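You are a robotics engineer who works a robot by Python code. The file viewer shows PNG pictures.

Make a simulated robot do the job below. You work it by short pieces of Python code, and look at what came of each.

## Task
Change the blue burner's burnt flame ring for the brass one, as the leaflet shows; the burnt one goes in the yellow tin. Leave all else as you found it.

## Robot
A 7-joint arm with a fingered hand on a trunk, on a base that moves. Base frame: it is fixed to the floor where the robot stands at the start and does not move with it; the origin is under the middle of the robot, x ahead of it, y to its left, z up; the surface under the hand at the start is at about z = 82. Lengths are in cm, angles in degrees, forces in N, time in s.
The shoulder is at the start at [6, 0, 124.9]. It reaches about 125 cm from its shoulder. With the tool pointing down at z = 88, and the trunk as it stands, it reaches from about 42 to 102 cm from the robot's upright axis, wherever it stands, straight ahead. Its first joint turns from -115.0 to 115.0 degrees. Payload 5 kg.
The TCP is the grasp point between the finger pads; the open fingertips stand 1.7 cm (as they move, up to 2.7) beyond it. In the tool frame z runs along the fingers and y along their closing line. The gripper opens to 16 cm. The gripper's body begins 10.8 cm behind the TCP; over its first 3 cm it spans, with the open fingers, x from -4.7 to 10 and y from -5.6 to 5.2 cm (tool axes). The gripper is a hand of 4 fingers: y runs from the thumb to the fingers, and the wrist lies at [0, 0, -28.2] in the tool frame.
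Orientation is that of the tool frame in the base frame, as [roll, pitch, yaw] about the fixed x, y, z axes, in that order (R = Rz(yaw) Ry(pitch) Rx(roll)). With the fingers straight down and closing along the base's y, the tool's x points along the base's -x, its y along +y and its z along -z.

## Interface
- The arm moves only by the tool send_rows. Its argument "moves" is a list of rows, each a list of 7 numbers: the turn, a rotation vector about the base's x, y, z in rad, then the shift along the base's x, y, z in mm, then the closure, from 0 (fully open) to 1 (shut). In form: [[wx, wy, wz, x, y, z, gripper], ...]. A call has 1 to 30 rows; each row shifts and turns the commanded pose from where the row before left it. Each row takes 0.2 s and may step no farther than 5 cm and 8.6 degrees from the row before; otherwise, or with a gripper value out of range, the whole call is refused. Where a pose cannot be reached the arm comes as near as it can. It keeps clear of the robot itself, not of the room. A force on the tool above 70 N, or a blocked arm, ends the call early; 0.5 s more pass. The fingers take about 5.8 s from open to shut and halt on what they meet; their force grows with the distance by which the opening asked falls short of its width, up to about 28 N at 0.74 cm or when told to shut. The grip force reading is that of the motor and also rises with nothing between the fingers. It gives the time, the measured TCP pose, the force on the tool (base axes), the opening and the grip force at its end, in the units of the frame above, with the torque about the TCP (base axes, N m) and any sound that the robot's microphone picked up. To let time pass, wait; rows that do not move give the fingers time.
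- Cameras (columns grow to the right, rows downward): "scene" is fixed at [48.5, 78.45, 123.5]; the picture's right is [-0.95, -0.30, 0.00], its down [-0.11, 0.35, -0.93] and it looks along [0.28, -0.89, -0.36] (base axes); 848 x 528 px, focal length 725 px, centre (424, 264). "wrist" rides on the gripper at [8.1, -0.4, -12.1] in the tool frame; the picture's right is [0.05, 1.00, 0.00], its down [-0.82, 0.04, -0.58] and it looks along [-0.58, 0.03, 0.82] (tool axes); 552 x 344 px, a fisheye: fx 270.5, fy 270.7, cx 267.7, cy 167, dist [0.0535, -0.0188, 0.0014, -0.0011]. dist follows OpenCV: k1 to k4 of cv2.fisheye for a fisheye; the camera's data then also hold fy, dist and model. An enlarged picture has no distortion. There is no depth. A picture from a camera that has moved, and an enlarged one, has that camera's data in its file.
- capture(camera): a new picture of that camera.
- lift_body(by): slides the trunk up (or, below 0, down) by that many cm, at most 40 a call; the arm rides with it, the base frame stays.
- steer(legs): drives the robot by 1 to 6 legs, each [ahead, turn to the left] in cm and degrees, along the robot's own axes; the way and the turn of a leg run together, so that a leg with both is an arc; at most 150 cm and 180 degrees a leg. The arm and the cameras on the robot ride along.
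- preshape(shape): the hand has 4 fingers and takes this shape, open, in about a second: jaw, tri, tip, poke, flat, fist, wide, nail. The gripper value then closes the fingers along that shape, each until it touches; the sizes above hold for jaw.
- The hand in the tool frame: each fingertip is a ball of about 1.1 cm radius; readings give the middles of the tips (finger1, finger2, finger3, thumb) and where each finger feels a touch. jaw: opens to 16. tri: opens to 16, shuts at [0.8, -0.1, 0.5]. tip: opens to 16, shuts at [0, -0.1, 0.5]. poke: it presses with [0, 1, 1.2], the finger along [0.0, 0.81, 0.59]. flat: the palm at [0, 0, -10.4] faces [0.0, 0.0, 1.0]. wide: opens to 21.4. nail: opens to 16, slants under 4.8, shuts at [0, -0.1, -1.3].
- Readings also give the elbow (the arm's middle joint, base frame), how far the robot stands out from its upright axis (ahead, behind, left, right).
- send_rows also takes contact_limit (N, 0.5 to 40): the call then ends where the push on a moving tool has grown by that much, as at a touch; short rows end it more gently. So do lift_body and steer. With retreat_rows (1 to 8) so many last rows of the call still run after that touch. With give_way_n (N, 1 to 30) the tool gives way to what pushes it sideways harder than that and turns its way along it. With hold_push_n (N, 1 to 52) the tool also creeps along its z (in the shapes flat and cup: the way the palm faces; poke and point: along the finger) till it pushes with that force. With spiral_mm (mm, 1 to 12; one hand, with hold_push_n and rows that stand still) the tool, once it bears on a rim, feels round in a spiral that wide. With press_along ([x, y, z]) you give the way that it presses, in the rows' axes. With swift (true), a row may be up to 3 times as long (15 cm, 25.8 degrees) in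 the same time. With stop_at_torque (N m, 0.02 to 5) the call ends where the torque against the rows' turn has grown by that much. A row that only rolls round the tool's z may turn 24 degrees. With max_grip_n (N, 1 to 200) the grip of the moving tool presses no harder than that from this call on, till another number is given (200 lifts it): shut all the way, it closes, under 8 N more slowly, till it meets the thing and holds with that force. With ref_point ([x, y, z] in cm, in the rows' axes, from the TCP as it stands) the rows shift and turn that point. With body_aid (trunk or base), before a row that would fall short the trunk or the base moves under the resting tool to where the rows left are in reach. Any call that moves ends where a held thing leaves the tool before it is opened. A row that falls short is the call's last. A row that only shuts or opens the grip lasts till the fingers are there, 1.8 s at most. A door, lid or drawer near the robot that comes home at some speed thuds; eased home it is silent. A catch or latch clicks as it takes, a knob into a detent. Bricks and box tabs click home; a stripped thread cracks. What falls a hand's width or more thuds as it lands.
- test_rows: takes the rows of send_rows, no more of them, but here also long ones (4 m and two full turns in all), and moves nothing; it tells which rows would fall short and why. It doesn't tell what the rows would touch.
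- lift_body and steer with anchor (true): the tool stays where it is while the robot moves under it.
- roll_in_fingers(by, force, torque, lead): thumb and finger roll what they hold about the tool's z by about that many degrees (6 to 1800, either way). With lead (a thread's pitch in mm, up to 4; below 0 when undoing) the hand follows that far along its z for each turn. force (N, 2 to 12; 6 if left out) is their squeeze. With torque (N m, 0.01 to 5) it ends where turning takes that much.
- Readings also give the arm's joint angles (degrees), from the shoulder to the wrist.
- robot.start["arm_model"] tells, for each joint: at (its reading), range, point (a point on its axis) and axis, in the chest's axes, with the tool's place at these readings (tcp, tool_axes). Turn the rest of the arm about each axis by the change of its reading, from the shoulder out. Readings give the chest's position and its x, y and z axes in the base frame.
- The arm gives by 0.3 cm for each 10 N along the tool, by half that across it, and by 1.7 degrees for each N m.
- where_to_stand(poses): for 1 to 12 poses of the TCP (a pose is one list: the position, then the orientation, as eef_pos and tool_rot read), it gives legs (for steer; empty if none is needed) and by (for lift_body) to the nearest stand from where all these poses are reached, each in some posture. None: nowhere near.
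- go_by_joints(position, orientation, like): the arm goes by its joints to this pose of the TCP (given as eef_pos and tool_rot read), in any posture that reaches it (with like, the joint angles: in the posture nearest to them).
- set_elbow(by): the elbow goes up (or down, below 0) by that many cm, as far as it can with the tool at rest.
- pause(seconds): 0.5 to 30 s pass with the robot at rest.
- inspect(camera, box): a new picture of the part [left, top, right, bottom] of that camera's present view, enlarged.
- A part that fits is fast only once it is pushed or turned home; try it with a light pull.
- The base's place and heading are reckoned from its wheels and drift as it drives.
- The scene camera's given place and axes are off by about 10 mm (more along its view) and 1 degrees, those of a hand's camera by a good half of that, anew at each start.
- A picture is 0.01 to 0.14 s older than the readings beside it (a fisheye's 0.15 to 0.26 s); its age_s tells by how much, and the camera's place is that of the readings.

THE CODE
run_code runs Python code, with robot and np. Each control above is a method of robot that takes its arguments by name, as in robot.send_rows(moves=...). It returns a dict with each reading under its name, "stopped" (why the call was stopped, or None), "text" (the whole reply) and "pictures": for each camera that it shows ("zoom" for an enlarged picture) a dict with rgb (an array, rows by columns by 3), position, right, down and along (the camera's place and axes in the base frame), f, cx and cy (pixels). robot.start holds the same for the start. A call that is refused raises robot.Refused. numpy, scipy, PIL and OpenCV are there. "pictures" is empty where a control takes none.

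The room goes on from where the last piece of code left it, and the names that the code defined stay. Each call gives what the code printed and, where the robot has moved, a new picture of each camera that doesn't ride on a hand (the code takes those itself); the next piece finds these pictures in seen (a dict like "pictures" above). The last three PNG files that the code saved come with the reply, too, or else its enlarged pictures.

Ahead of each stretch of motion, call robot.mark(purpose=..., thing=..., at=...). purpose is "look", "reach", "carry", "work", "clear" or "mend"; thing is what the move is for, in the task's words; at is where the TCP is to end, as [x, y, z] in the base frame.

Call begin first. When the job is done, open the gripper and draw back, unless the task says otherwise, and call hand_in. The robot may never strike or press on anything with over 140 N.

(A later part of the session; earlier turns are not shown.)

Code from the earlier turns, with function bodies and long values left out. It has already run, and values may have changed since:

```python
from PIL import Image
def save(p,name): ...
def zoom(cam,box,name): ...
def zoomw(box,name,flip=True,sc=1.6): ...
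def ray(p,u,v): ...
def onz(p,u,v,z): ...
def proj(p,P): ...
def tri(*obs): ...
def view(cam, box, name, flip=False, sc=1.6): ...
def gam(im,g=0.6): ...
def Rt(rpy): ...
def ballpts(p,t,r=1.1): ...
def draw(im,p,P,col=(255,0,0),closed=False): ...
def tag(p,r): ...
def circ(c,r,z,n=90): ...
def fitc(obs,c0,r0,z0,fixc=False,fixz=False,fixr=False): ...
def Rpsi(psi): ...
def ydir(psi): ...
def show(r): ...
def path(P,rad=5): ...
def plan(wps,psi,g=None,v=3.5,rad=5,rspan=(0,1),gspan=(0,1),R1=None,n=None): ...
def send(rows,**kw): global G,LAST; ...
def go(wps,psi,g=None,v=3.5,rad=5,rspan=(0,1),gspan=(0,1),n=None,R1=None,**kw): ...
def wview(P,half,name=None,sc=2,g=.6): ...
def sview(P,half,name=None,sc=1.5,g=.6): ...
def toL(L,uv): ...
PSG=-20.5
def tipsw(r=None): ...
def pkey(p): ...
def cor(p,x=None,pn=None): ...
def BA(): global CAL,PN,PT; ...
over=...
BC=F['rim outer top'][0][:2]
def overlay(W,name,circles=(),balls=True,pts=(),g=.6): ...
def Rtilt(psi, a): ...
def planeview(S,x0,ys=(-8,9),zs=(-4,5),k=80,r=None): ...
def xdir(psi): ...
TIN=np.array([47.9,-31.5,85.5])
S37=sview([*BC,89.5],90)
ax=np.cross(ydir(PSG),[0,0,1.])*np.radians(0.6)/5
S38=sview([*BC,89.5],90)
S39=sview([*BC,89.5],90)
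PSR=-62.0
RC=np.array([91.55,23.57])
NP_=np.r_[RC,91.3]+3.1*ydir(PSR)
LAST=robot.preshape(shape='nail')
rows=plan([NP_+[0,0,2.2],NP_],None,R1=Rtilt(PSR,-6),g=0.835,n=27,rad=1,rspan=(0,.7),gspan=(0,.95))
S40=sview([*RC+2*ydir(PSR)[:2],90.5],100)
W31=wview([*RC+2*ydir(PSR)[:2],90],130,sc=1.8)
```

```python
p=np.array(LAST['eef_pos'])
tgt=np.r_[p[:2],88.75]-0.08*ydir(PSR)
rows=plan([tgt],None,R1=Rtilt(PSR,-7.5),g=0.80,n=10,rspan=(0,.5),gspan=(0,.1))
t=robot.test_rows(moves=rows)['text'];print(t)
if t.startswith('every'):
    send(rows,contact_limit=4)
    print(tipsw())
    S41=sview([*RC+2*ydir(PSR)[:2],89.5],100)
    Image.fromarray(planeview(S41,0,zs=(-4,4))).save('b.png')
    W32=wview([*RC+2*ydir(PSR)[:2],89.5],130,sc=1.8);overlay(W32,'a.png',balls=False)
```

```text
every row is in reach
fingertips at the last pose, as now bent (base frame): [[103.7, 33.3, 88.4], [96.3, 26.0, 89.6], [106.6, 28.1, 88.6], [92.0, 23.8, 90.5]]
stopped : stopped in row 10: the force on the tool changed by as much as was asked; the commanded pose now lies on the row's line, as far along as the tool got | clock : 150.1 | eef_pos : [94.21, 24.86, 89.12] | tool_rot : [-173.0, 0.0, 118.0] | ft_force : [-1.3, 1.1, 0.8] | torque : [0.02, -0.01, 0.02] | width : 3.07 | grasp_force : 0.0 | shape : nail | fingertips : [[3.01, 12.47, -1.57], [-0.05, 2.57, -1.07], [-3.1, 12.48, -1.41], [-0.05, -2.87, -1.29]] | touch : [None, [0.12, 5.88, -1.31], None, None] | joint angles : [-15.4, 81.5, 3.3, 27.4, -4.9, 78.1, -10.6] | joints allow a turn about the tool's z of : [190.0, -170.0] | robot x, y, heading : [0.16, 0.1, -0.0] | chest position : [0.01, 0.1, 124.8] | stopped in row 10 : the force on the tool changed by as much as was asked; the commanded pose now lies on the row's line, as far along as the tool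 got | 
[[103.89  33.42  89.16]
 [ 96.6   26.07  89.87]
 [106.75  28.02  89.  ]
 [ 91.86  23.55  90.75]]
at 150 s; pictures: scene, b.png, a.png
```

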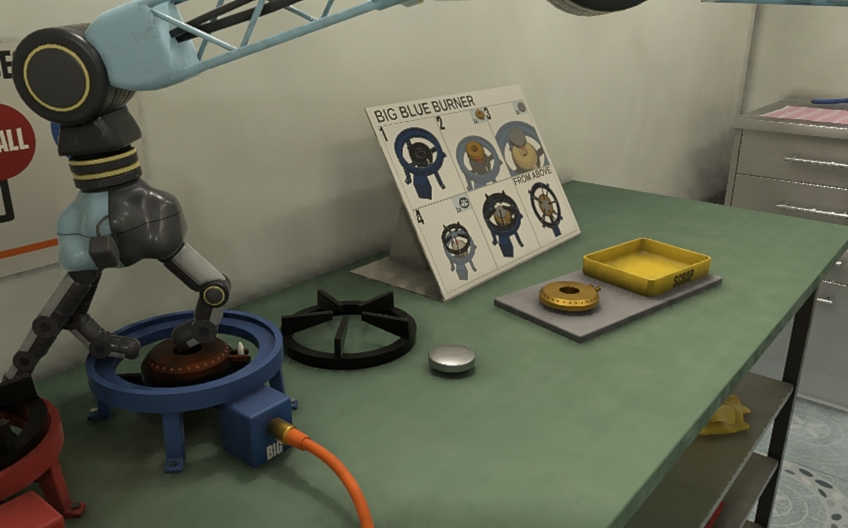

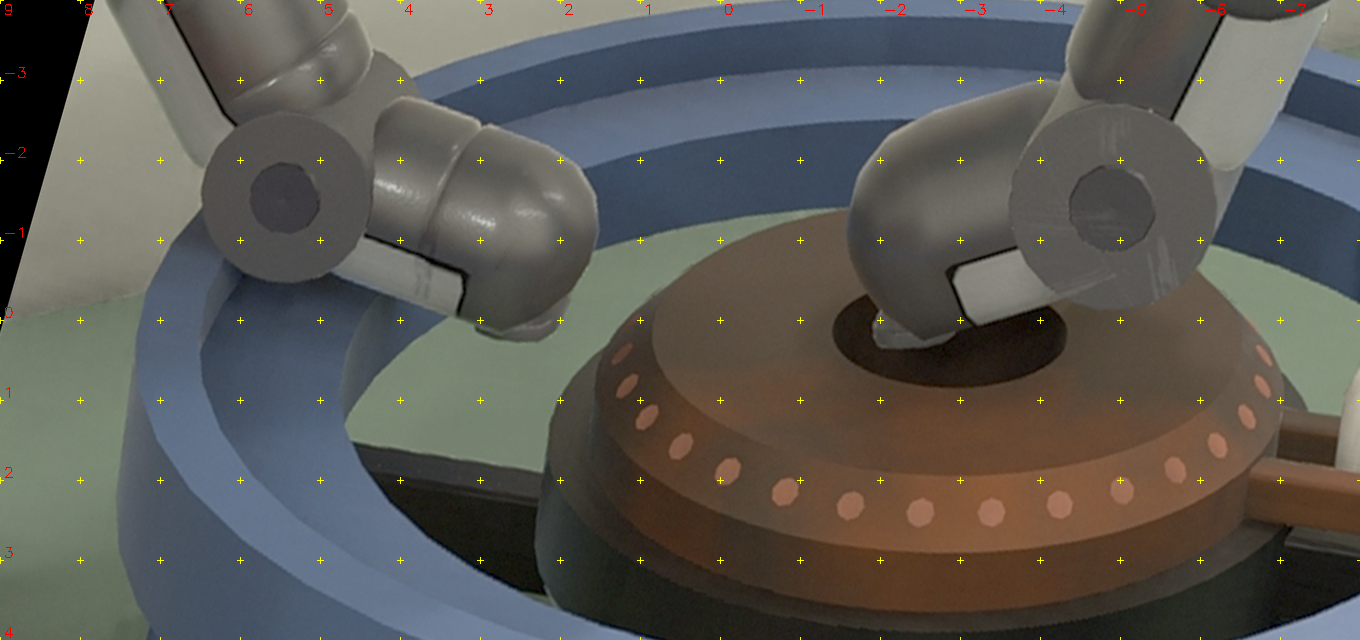

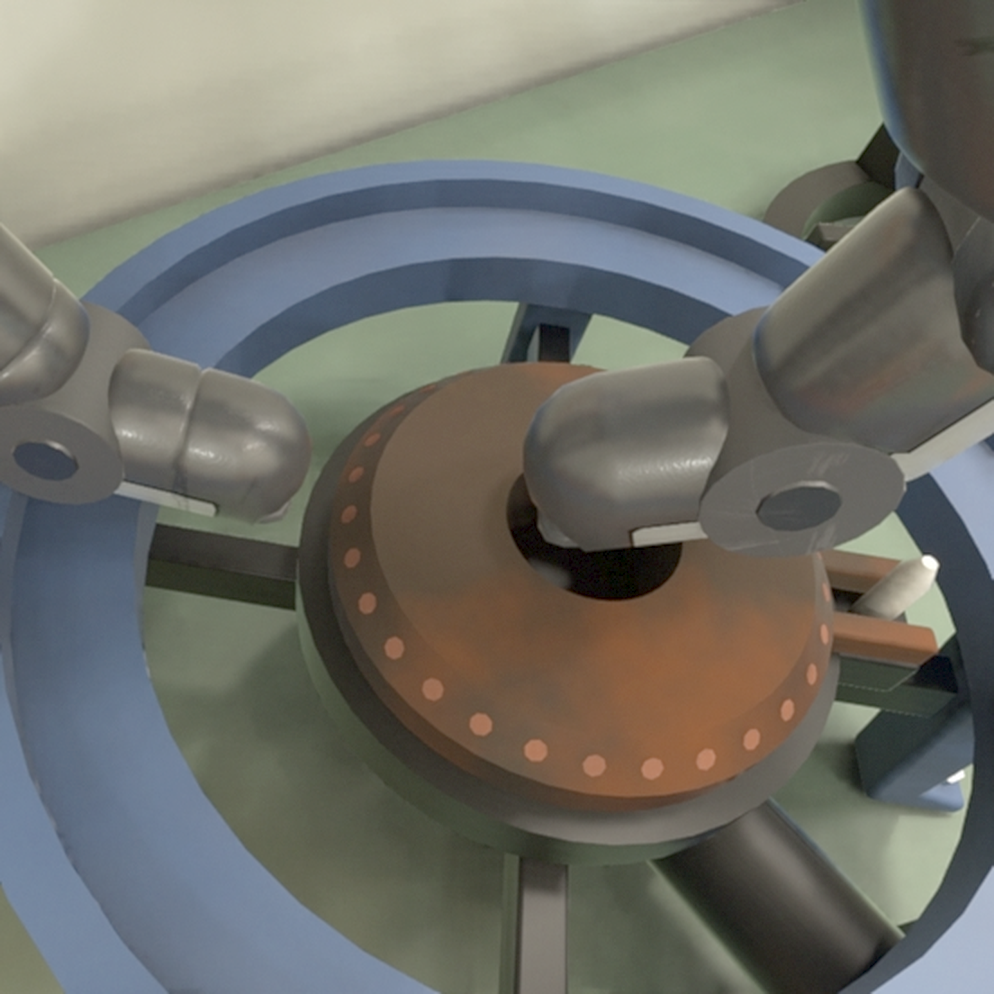

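```python
d=-ydir(PSR)
send([[0,0,0,float(d[0]*a),float(d[1]*a),z,0.833] for a,z in ((.5,-.3),(.3,-1.2),(0,-1.5),(0,-1.5),(0,-1.2),(0,-.8))],contact_limit=7)
print(tipsw())
S42=sview([*RC+2*ydir(PSR)[:2],89.5],100)
Image.fromarray(planeview(S42,0,zs=(-4,4))).save('b.png')
W33=wview([*RC+2*ydir(PSR)[:2],89.5],130,sc=1.8);overlay(W33,'a.png',balls=False)
```

```text
stopped : stopped in row 6: the force on the tool changed by as much as was asked; the commanded pose now lies on the row's line, as far along as the tool got | clock : 152.2 | eef_pos : [94.2, 24.82, 88.74] | tool_rot : [-173.0, -0.1, 118.0] | ft_force : [-1.3, -1.8, 3.4] | torque : [0.1, -0.22, -0.02] | width : 2.57 | grasp_force : 0.0 | shape : nail | fingertips : [[3.01, 12.47, -1.57], [0.05, 2.35, -1.21], [-3.09, 12.44, -1.55], [0.02, -2.73, -1.27]] | touch : [None, [0.12, 5.89, -1.62], None, [-0.8, -1.83, -0.26]] | joint angles : [-15.4, 82.3, 3.4, 26.3, -4.8, 78.5, -10.7] | joints allow a turn about the tool's z of : [190.0, -170.0] | robot x, y, heading : [0.16, 0.1, -0.0] | chest position : [-0.03, 0.08, 124.8] | stopped in row 6 : the force on the tool changed by as much as was asked; the commanded pose now lies on the row's line, as far along as the tool got | 
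[[103.88  33.38  88.78]
 [ 96.37  26.03  89.65]
 [106.72  27.98  88.76]
 [ 91.94  23.64  90.33]]
at 152 s; pictures: scene, b.png, a.png
```

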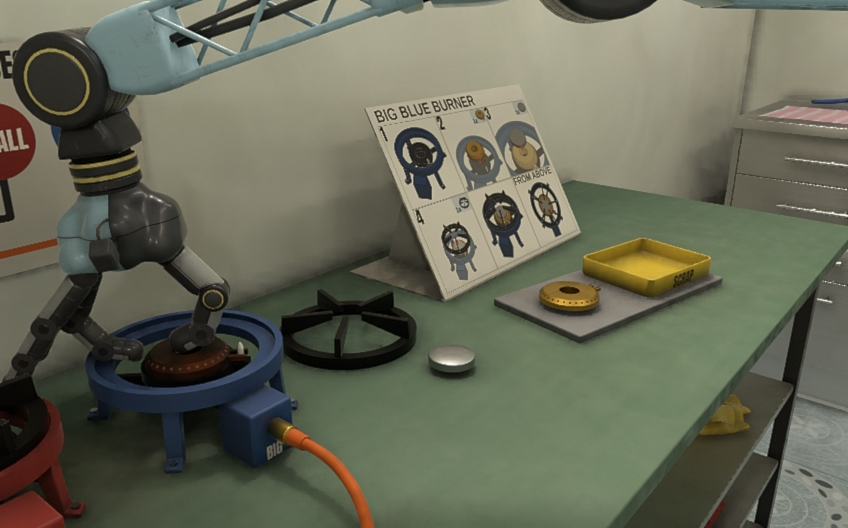

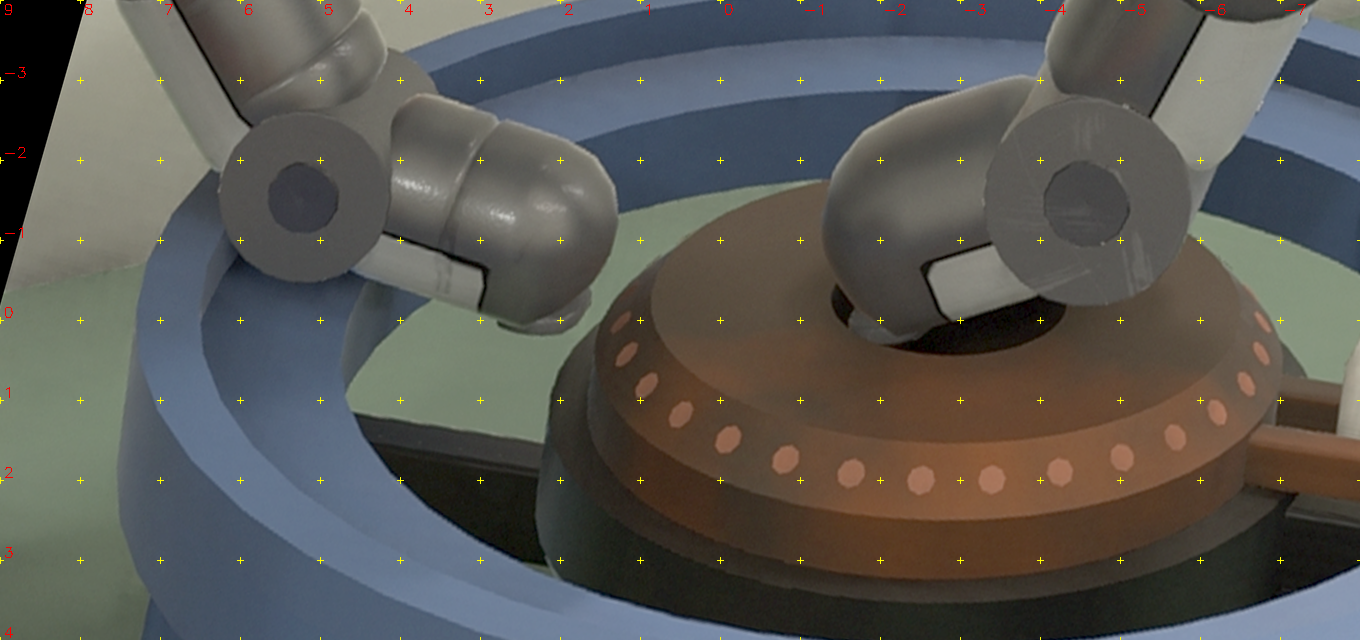

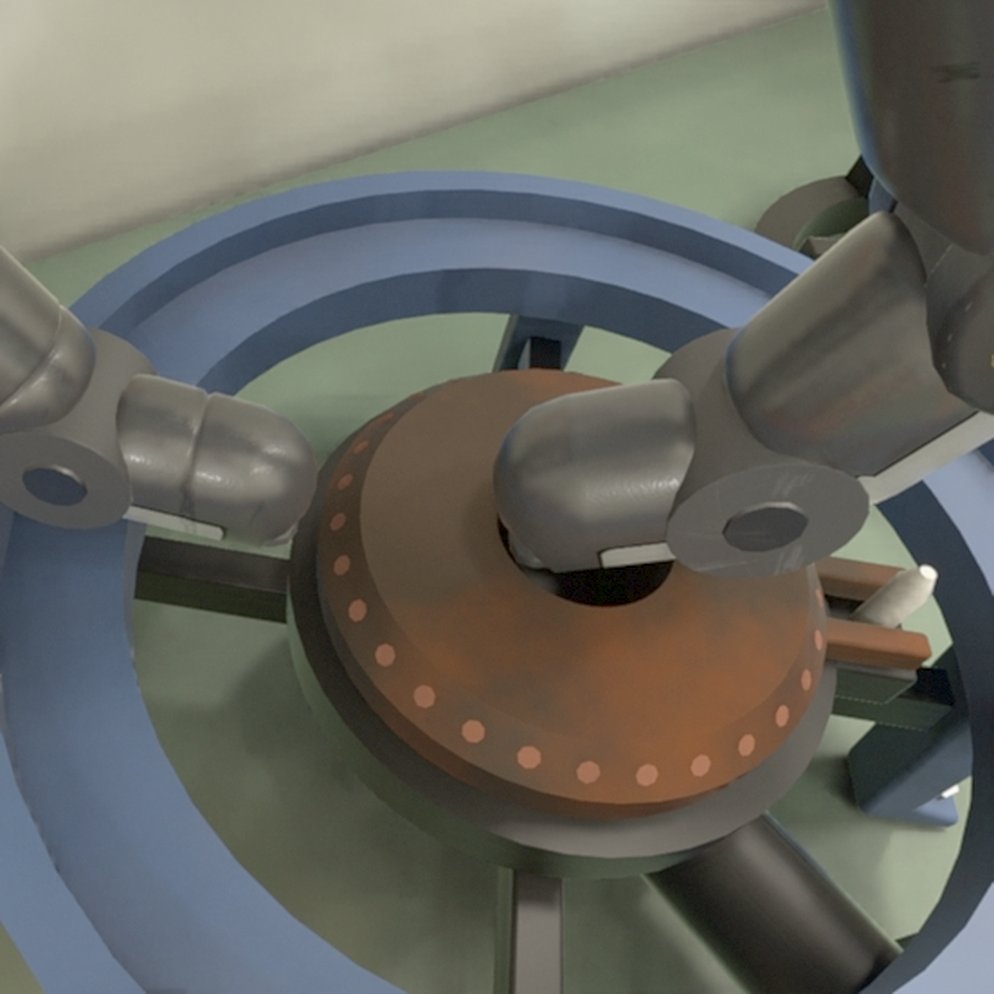

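```python
d=-ydir(PSR)
send([[0,0,0,float(d[0]*a),float(d[1]*a),z,g] for a,z,g in ((.7,-1,0.833),(.7,-1.5,0.84),(0,-1.3,0.85),(0,0,0.855),(0,0,0.855))])
S43=sview([*RC+2*ydir(PSR)[:2],89.5],100);i1=planeview(S43,0,zs=(-3,3))
send([[0,0,0,0,0,0,1.0]]*5)
print(tipsw());GRIP_R=dict(LAST)
S44=sview([*RC+2*ydir(PSR)[:2],89.5],100)
Image.fromarray(np.vstack([i1,planeview(S44,0,zs=(-3,3))])).save('b.png')
W34=wview([*RC+2*ydir(PSR)[:2],89.5],130,sc=1.8);overlay(W34,'a.png',balls=False)
```

```text
stopped : None | clock : 153.8 | eef_pos : [94.08, 24.84, 88.74] | tool_rot : [-173.0, -0.1, 118.0] | ft_force : [-0.1, 1.0, 5.5] | mean force : [0.17, 0.75, 6.47] | torque : [0.09, -0.2, -0.08] | width : 2.35 | grasp_force : 4.4 | shape : nail | fingertips : [[2.99, 10.67, -0.12], [0.01, 2.15, -1.31], [-3.06, 10.64, -0.14], [0.0, -2.42, -1.45]] | touch : [None, [-0.09, 1.37, -0.25], None, [-0.65, -1.53, -0.16]] | joint angles : [-15.4, 81.4, 3.4, 28.3, -4.8, 77.2, -10.5] | joints allow a turn about the tool's z of : [190.0, -170.0] | robot x, y, heading : [0.16, 0.1, -0.0] | chest position : [-0.03, 0.09, 124.81] | 
stopped : None | clock : 155.2 | eef_pos : [94.07, 24.83, 88.79] | tool_rot : [-173.0, 0.0, 118.0] | ft_force : [-0.7, 0.9, 8.9] | mean force : [-0.22, 0.89, 7.59] | torque : [0.06, -0.21, -0.1] | width : 2.11 | grasp_force : 27.8 | shape : nail | fingertips : [[3.0, 9.52, 0.36], [0.01, 2.15, -1.31], [-3.09, 9.56, 0.31], [0.0, -2.42, -1.45]] | touch : [None, [-0.04, 1.43, -0.19], None, [-0.68, -1.47, -0.18]] | joint angles : [-15.4, 81.4, 3.3, 28.1, -4.8, 77.4, -10.4] | joints allow a turn about the tool's z of : [190.0, -170.0] | robot x, y, heading : [0.16, 0.1, -0.0] | chest position : [-0.04, 0.09, 124.81] | 
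[[100.97  31.89  87.27]
 [ 96.09  25.92  89.83]
 [103.87  26.54  87.32]
 [ 92.11  23.79  90.52]]
at 155 s; pictures: scene, b.png, a.png
```

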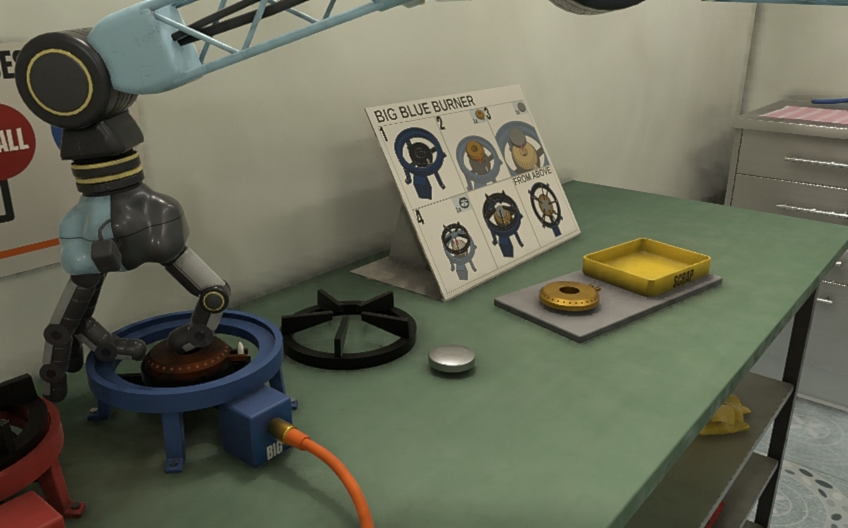

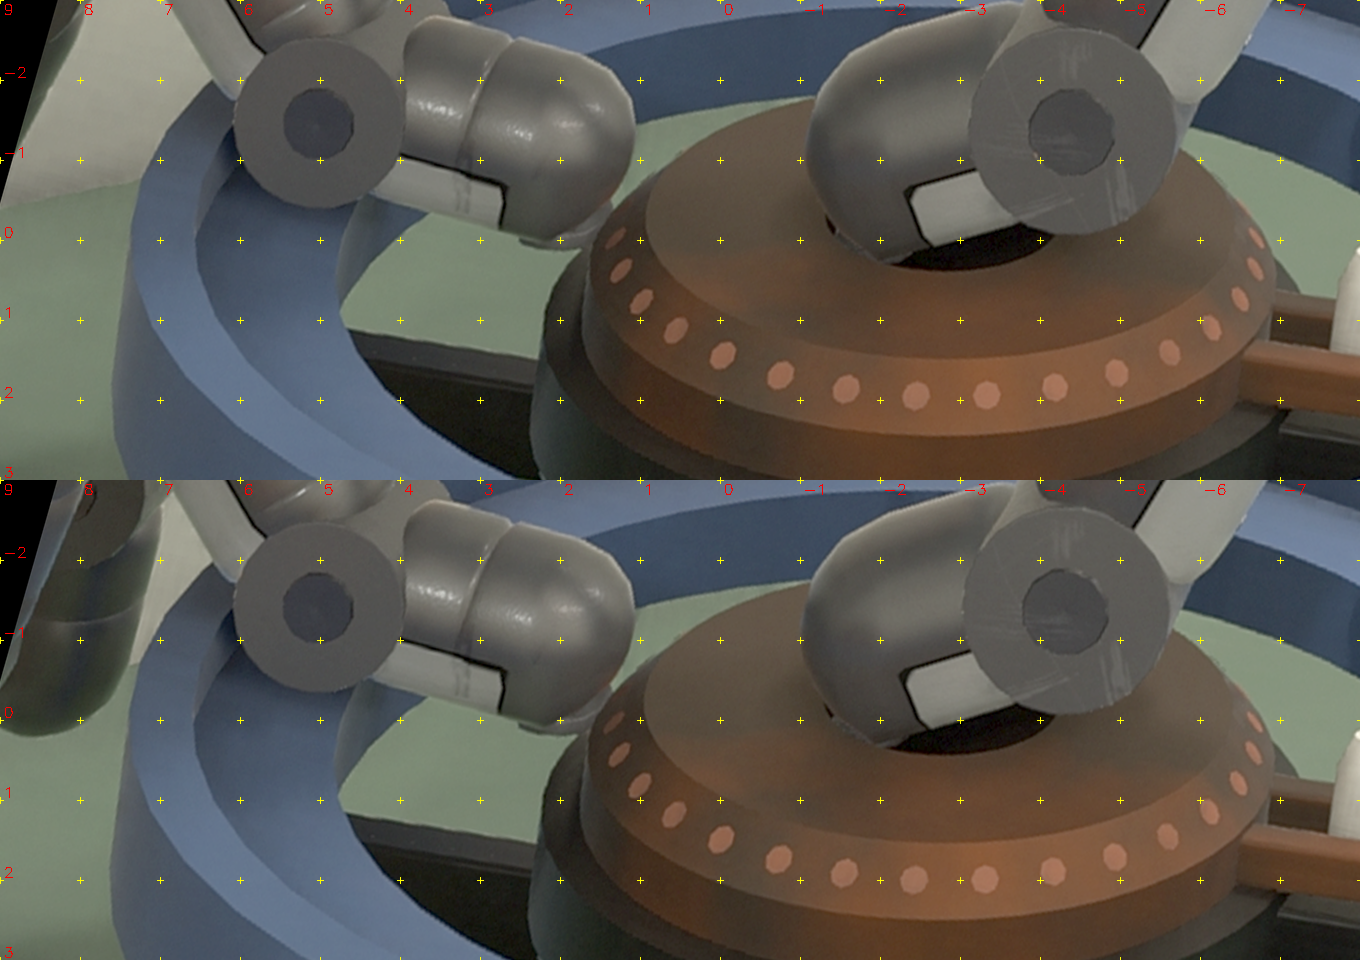

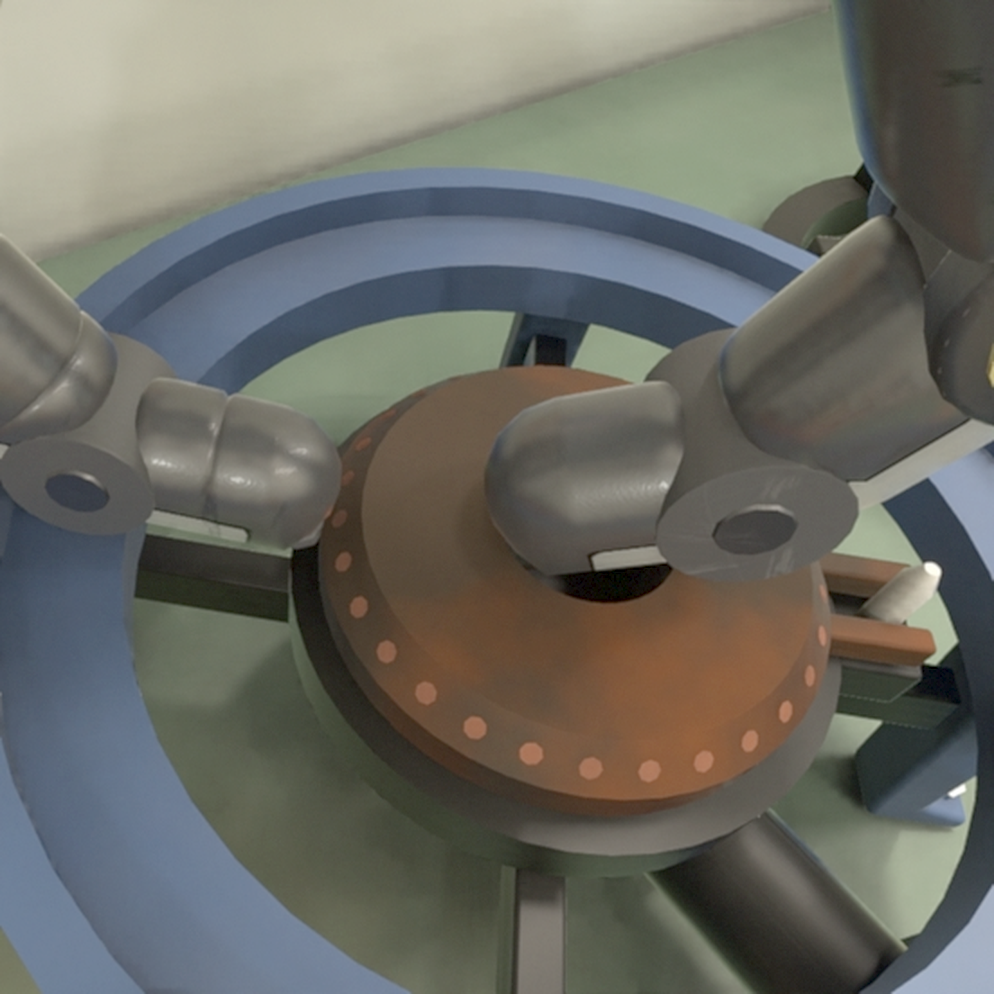

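```python
d=-ydir(PSR)
ax=np.cross(ydir(PSR),[0,0,1.])*np.radians(1.0)/2
send([[0,0,0,0,0,0,0.83],[*map(float,ax),float(d[0]*.8),float(d[1]*.8),-.6,0.83],[*map(float,ax),float(d[0]*.7),float(d[1]*.7),-.6,0.83],[0,0,0,0,0,0,0.83],[0,0,0,0,0,0,0.83]])
print(tipsw())
S45=sview([*RC+2*ydir(PSR)[:2],89.5],100)
Image.fromarray(planeview(S45,0,zs=(-3,3))).save('b.png')
W35=wview([*RC+2*ydir(PSR)[:2],89.5],130,sc=1.8);overlay(W35,'a.png',balls=False)
```

```text
stopped : None | clock : 158.1 | eef_pos : [93.99, 24.87, 88.67] | tool_rot : [-173.9, 0.0, 118.0] | ft_force : [1.5, -0.2, 6.9] | mean force : [0.82, 0.35, 6.37] | torque : [0.15, -0.3, -0.04] | width : 2.83 | grasp_force : 0.0 | shape : nail | fingertips : [[3.0, 9.52, 0.36], [0.04, 2.36, -1.16], [-2.99, 9.53, 0.48], [-0.05, -2.81, -1.28]] | touch : [None, [-0.09, 4.48, -0.76], None, None] | joint angles : [-15.3, 79.8, 3.4, 31.7, -4.8, 74.6, -10.4] | joints allow a turn about the tool's z of : [190.0, -170.0] | robot x, y, heading : [0.16, 0.1, -0.0] | chest position : [-0.03, 0.09, 124.81] | 
[[100.91  31.94  87.3 ]
 [ 96.15  26.06  89.57]
 [103.72  26.65  87.18]
 [ 91.67  23.58  90.24]]
at 158 s; pictures: scene, b.png, a.png
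```

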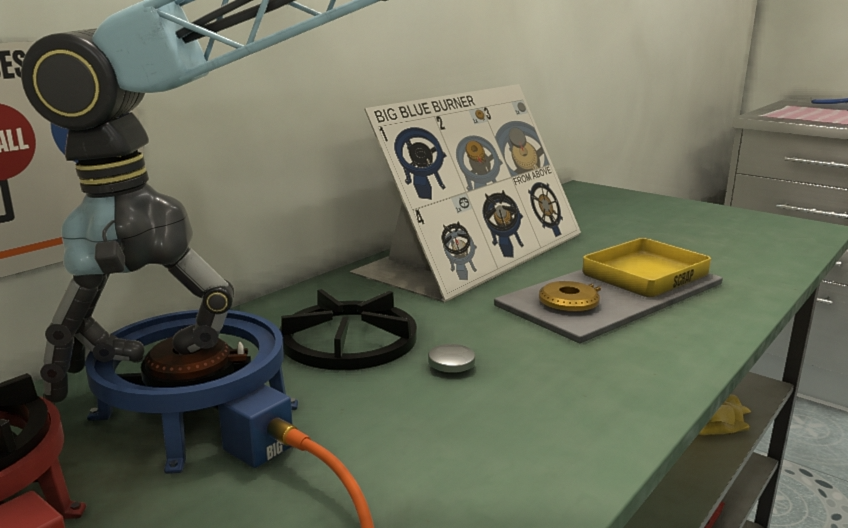

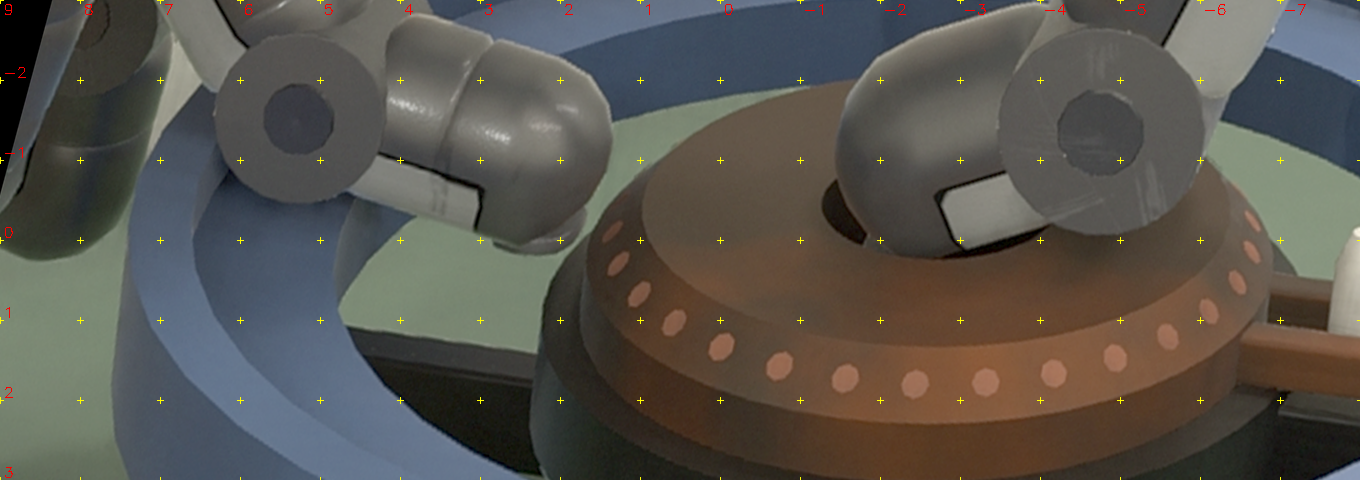

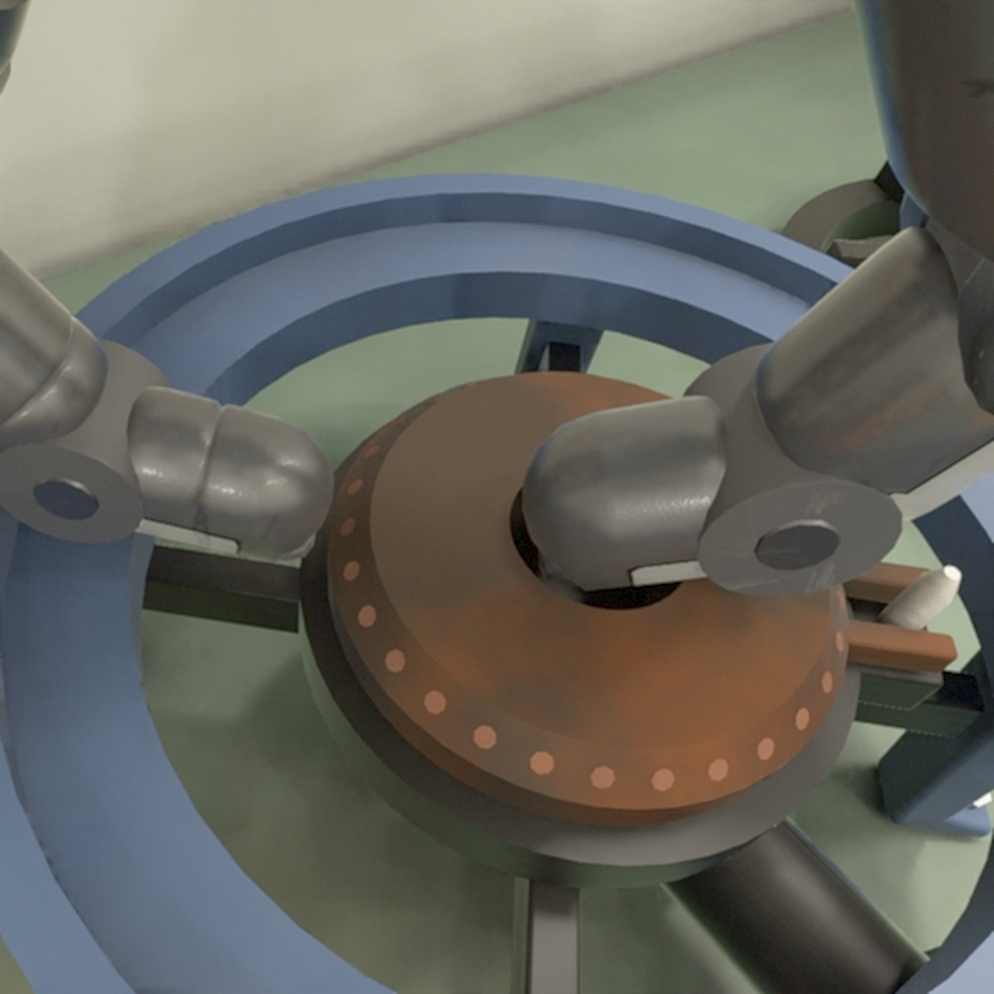

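```python
ax=np.cross(ydir(PSR),[0,0,1.])*np.radians(2.2)/3
d=ydir(PSR)
send([[*map(float,ax),float(d[0]*.2),float(d[1]*.2),-.8,g] for g in (0.83,0.83,0.84)]+[[0,0,0,0,0,0,0.85]]+[[0,0,0,0,0,0,1.0]]*5)
print(tipsw());GRIP_R=dict(LAST)
S46=sview([*RC+2*ydir(PSR)[:2],89.5],100)
Image.fromarray(planeview(S46,0,zs=(-3,3))).save('b.png')
Sf=sview([*RC+4.2*ydir(PSR)[:2],89],40,'c.png',sc=1.4)
```

```text
stopped : None | clock : 160.3 | eef_pos : [94.01, 24.87, 88.55] | tool_rot : [-176.0, 0.3, 117.8] | ft_force : [1.7, 1.0, 9.2] | mean force : [1.61, 0.6, 9.64] | torque : [0.01, -0.09, -0.09] | width : 2.26 | grasp_force : 19.9 | shape : nail | fingertips : [[2.97, 10.55, -0.15], [-0.03, 2.11, -1.11], [-3.03, 10.96, -0.32], [-0.07, -2.43, -1.61]] | touch : [None, [-0.05, 1.43, -0.17], None, [-0.65, -1.69, -0.4]] | joint angles : [-15.1, 77.2, 3.4, 37.2, -4.8, 69.6, -10.1] | joints allow a turn about the tool's z of : [190.0, -170.0] | robot x, y, heading : [0.16, 0.1, -0.0] | chest position : [-0.05, 0.09, 124.81] | 
[[101.95  32.41  87.95]
 [ 95.95  25.87  89.51]
 [105.12  27.3   88.12]
 [ 91.99  23.74  90.33]]
at 160 s; pictures: scene, b.png, c.png
```

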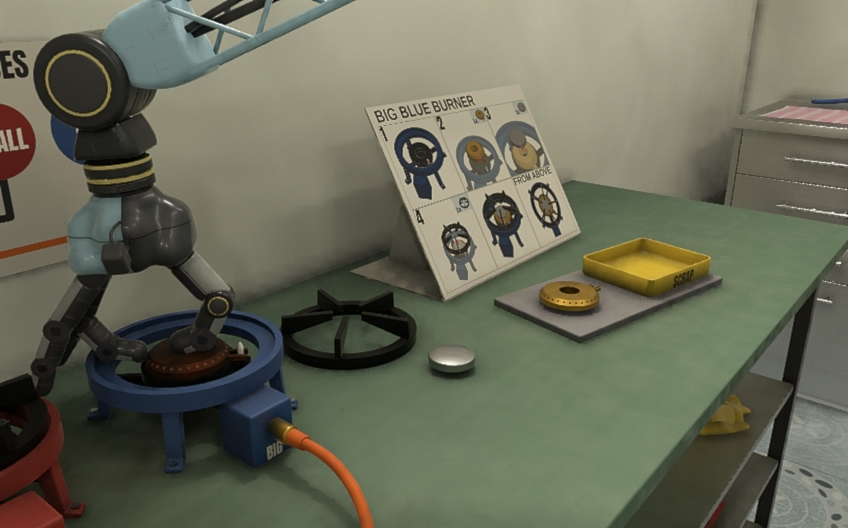

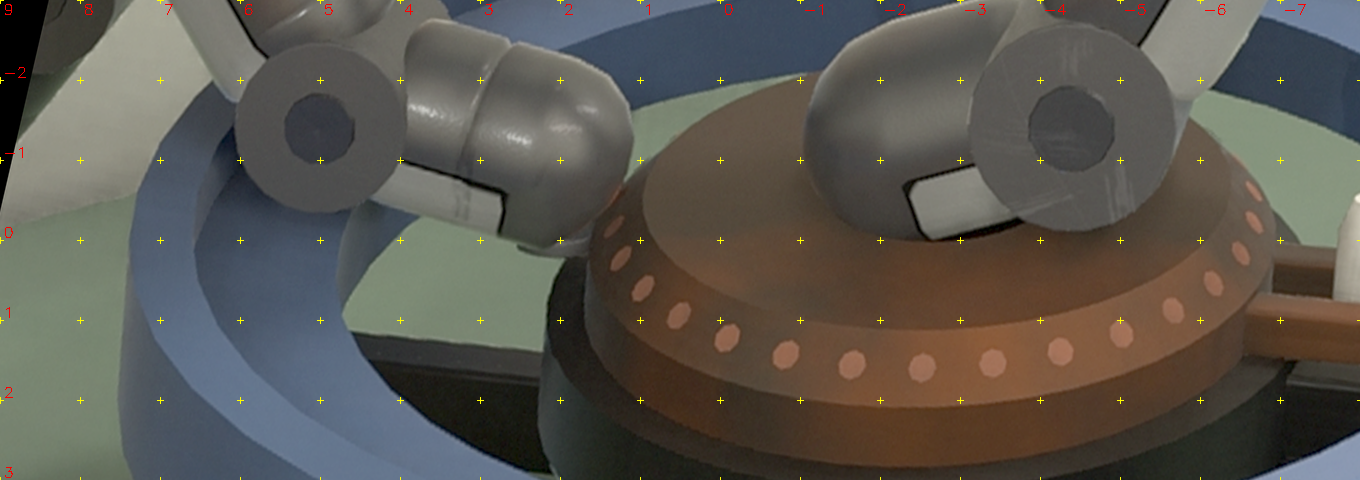

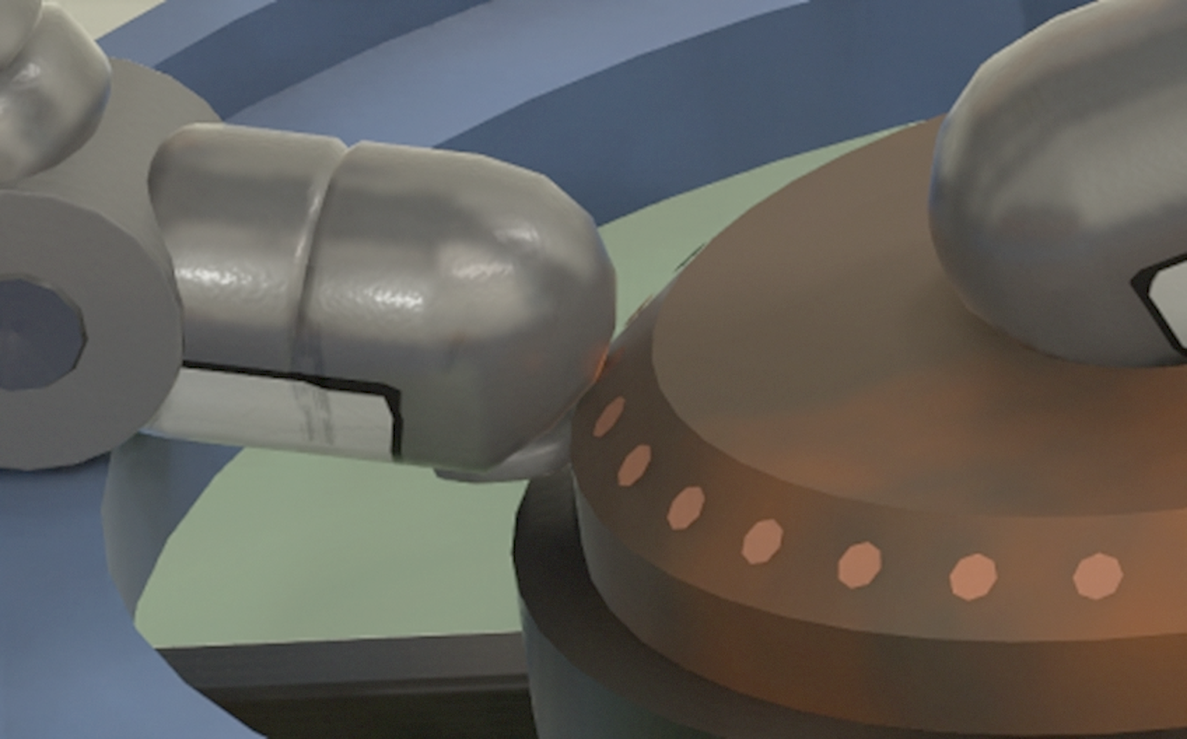

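```python
robot.mark(purpose='carry',thing='burnt flame ring, to the yellow tin',at=TIN.tolist())
send([[0,0,0,0,0,z,1.0] for z in (1.5,1.5,1,0,0,0,.5,1,1.5,1.5,1.5,1.5,1,0,0)])
S47=sview([*RC+2*ydir(PSR)[:2],89.5],100,'a.png')
Image.fromarray(np.vstack([planeview(S46,0,zs=(-3,3),r=GRIP_R),planeview(S47,0,zs=(-3,3))])).save('b.png')
```

```text
stopped : None | clock : 163.4 | eef_pos : [93.88, 24.76, 89.13] | tool_rot : [-175.8, 0.2, 117.7] | ft_force : [2.0, 2.3, -2.0] | mean force : [1.64, 2.13, -2.83] | torque : [0.05, -0.1, -0.12] | width : 1.88 | grasp_force : 28.0 | shape : nail | fingertips : [[3.01, 9.48, 0.51], [-0.03, 2.11, -1.11], [-2.95, 9.46, 0.57], [-0.03, -2.4, -1.31]] | touch : [None, [-0.15, 1.36, -0.2], None, [-0.64, -1.44, -0.29]] | joint angles : [-15.0, 76.5, 3.4, 38.0, -4.7, 69.7, -10.0] | joints allow a turn about the tool's z of : [190.0, -170.0] | robot x, y, heading : [0.16, 0.1, -0.0] | chest position : [-0.02, 0.07, 124.82] |
at 163 s; pictures: scene, a.png, b.png
```

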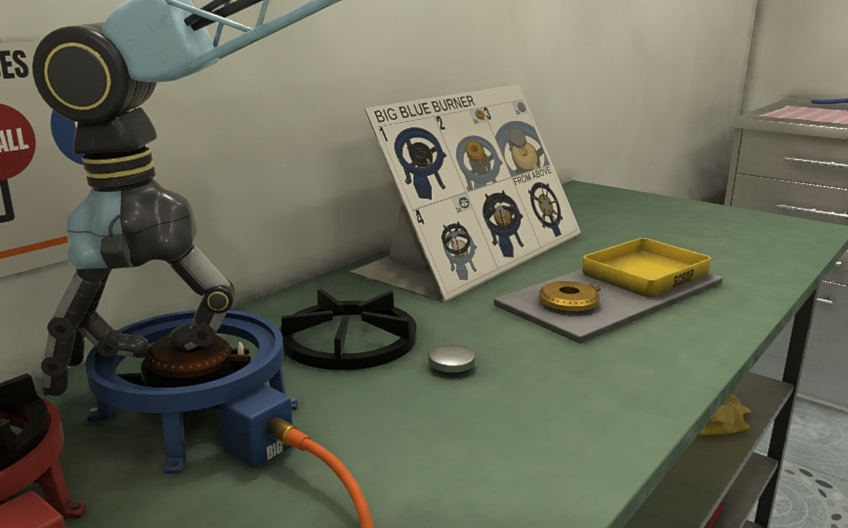

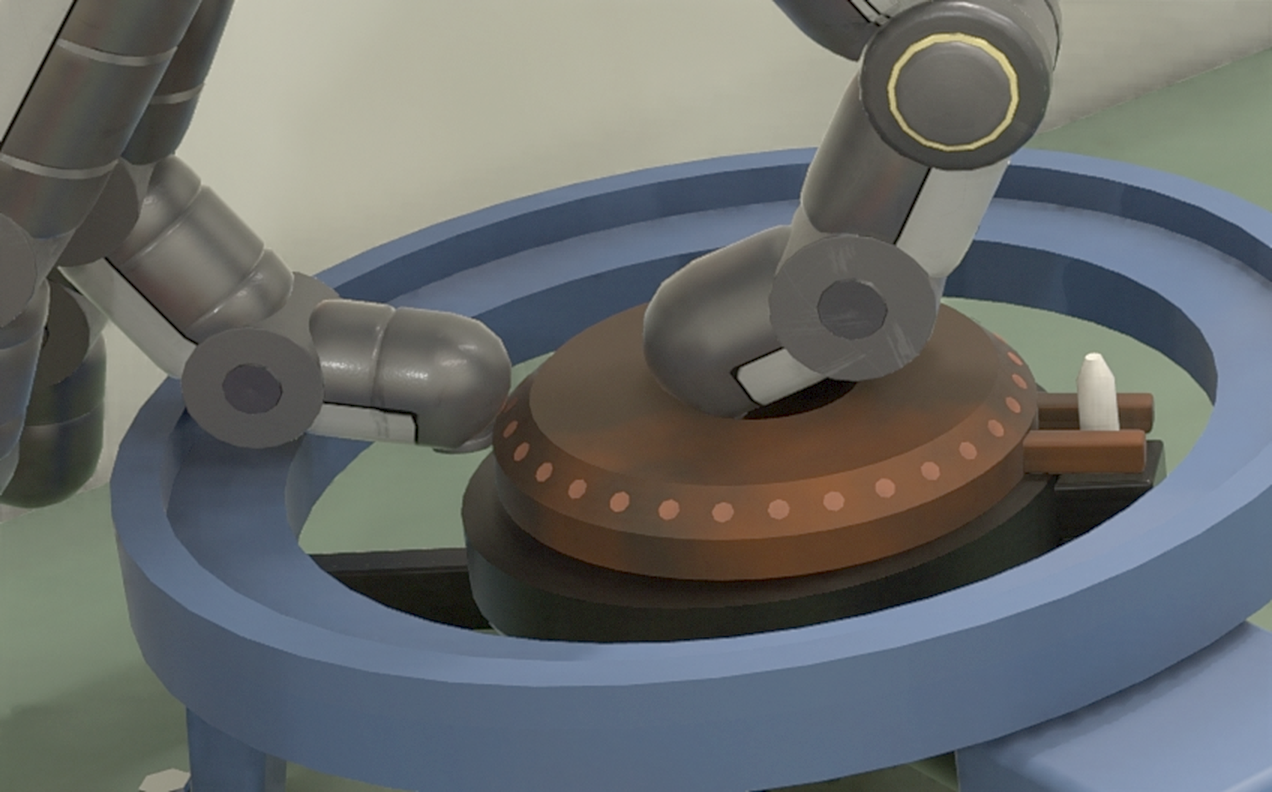

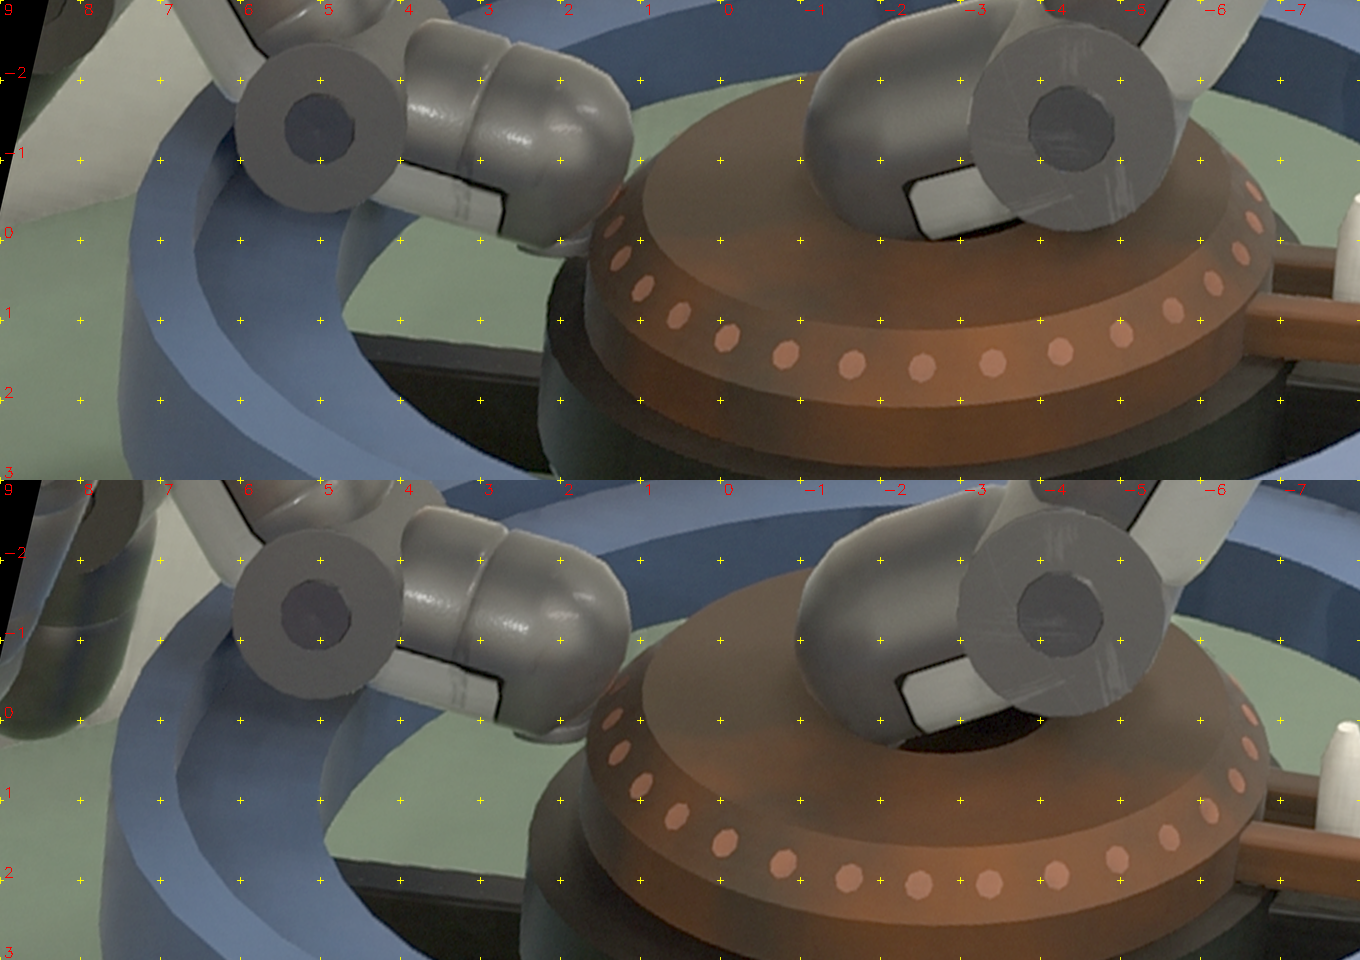

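```python
d=ydir(PSR);R47=dict(LAST)
send([[0,0,0,float(d[0]*a),float(d[1]*a),z,1.0] for a,z in ((1,.3),(.8,.8),(.3,1),(0,1),(0,1),(0,.5),(0,0),(0,0))])
S48=sview([*RC+2*ydir(PSR)[:2],89.5],100,'a.png')
Image.fromarray(np.vstack([planeview(S47,0,zs=(-3,3),r=R47),planeview(S48,0,zs=(-3,3))])).save('b.png')
```

```text
stopped : None | clock : 165.2 | eef_pos : [93.98, 24.83, 89.47] | tool_rot : [-175.7, 0.2, 117.7] | ft_force : [-5.1, 0.9, -4.9] | mean force : [-4.93, -0.04, -5.07] | torque : [0.08, -0.01, -0.15] | width : 1.76 | grasp_force : 27.9 | shape : nail | fingertips : [[3.01, 9.48, 0.51], [0.06, 1.96, -1.19], [-2.95, 9.46, 0.57], [0.02, -2.51, -1.24]] | touch : [None, [-0.1, 1.33, -0.16], None, [-0.64, -1.71, -0.26]] | joint angles : [-15.1, 76.9, 3.4, 36.7, -4.7, 70.7, -10.0] | joints allow a turn about the tool's z of : [190.0, -170.0] | robot x, y, heading : [0.16, 0.1, -0.0] | chest position : [-0.04, 0.07, 124.81] |
at 165 s; pictures: scene, a.png, b.png
```

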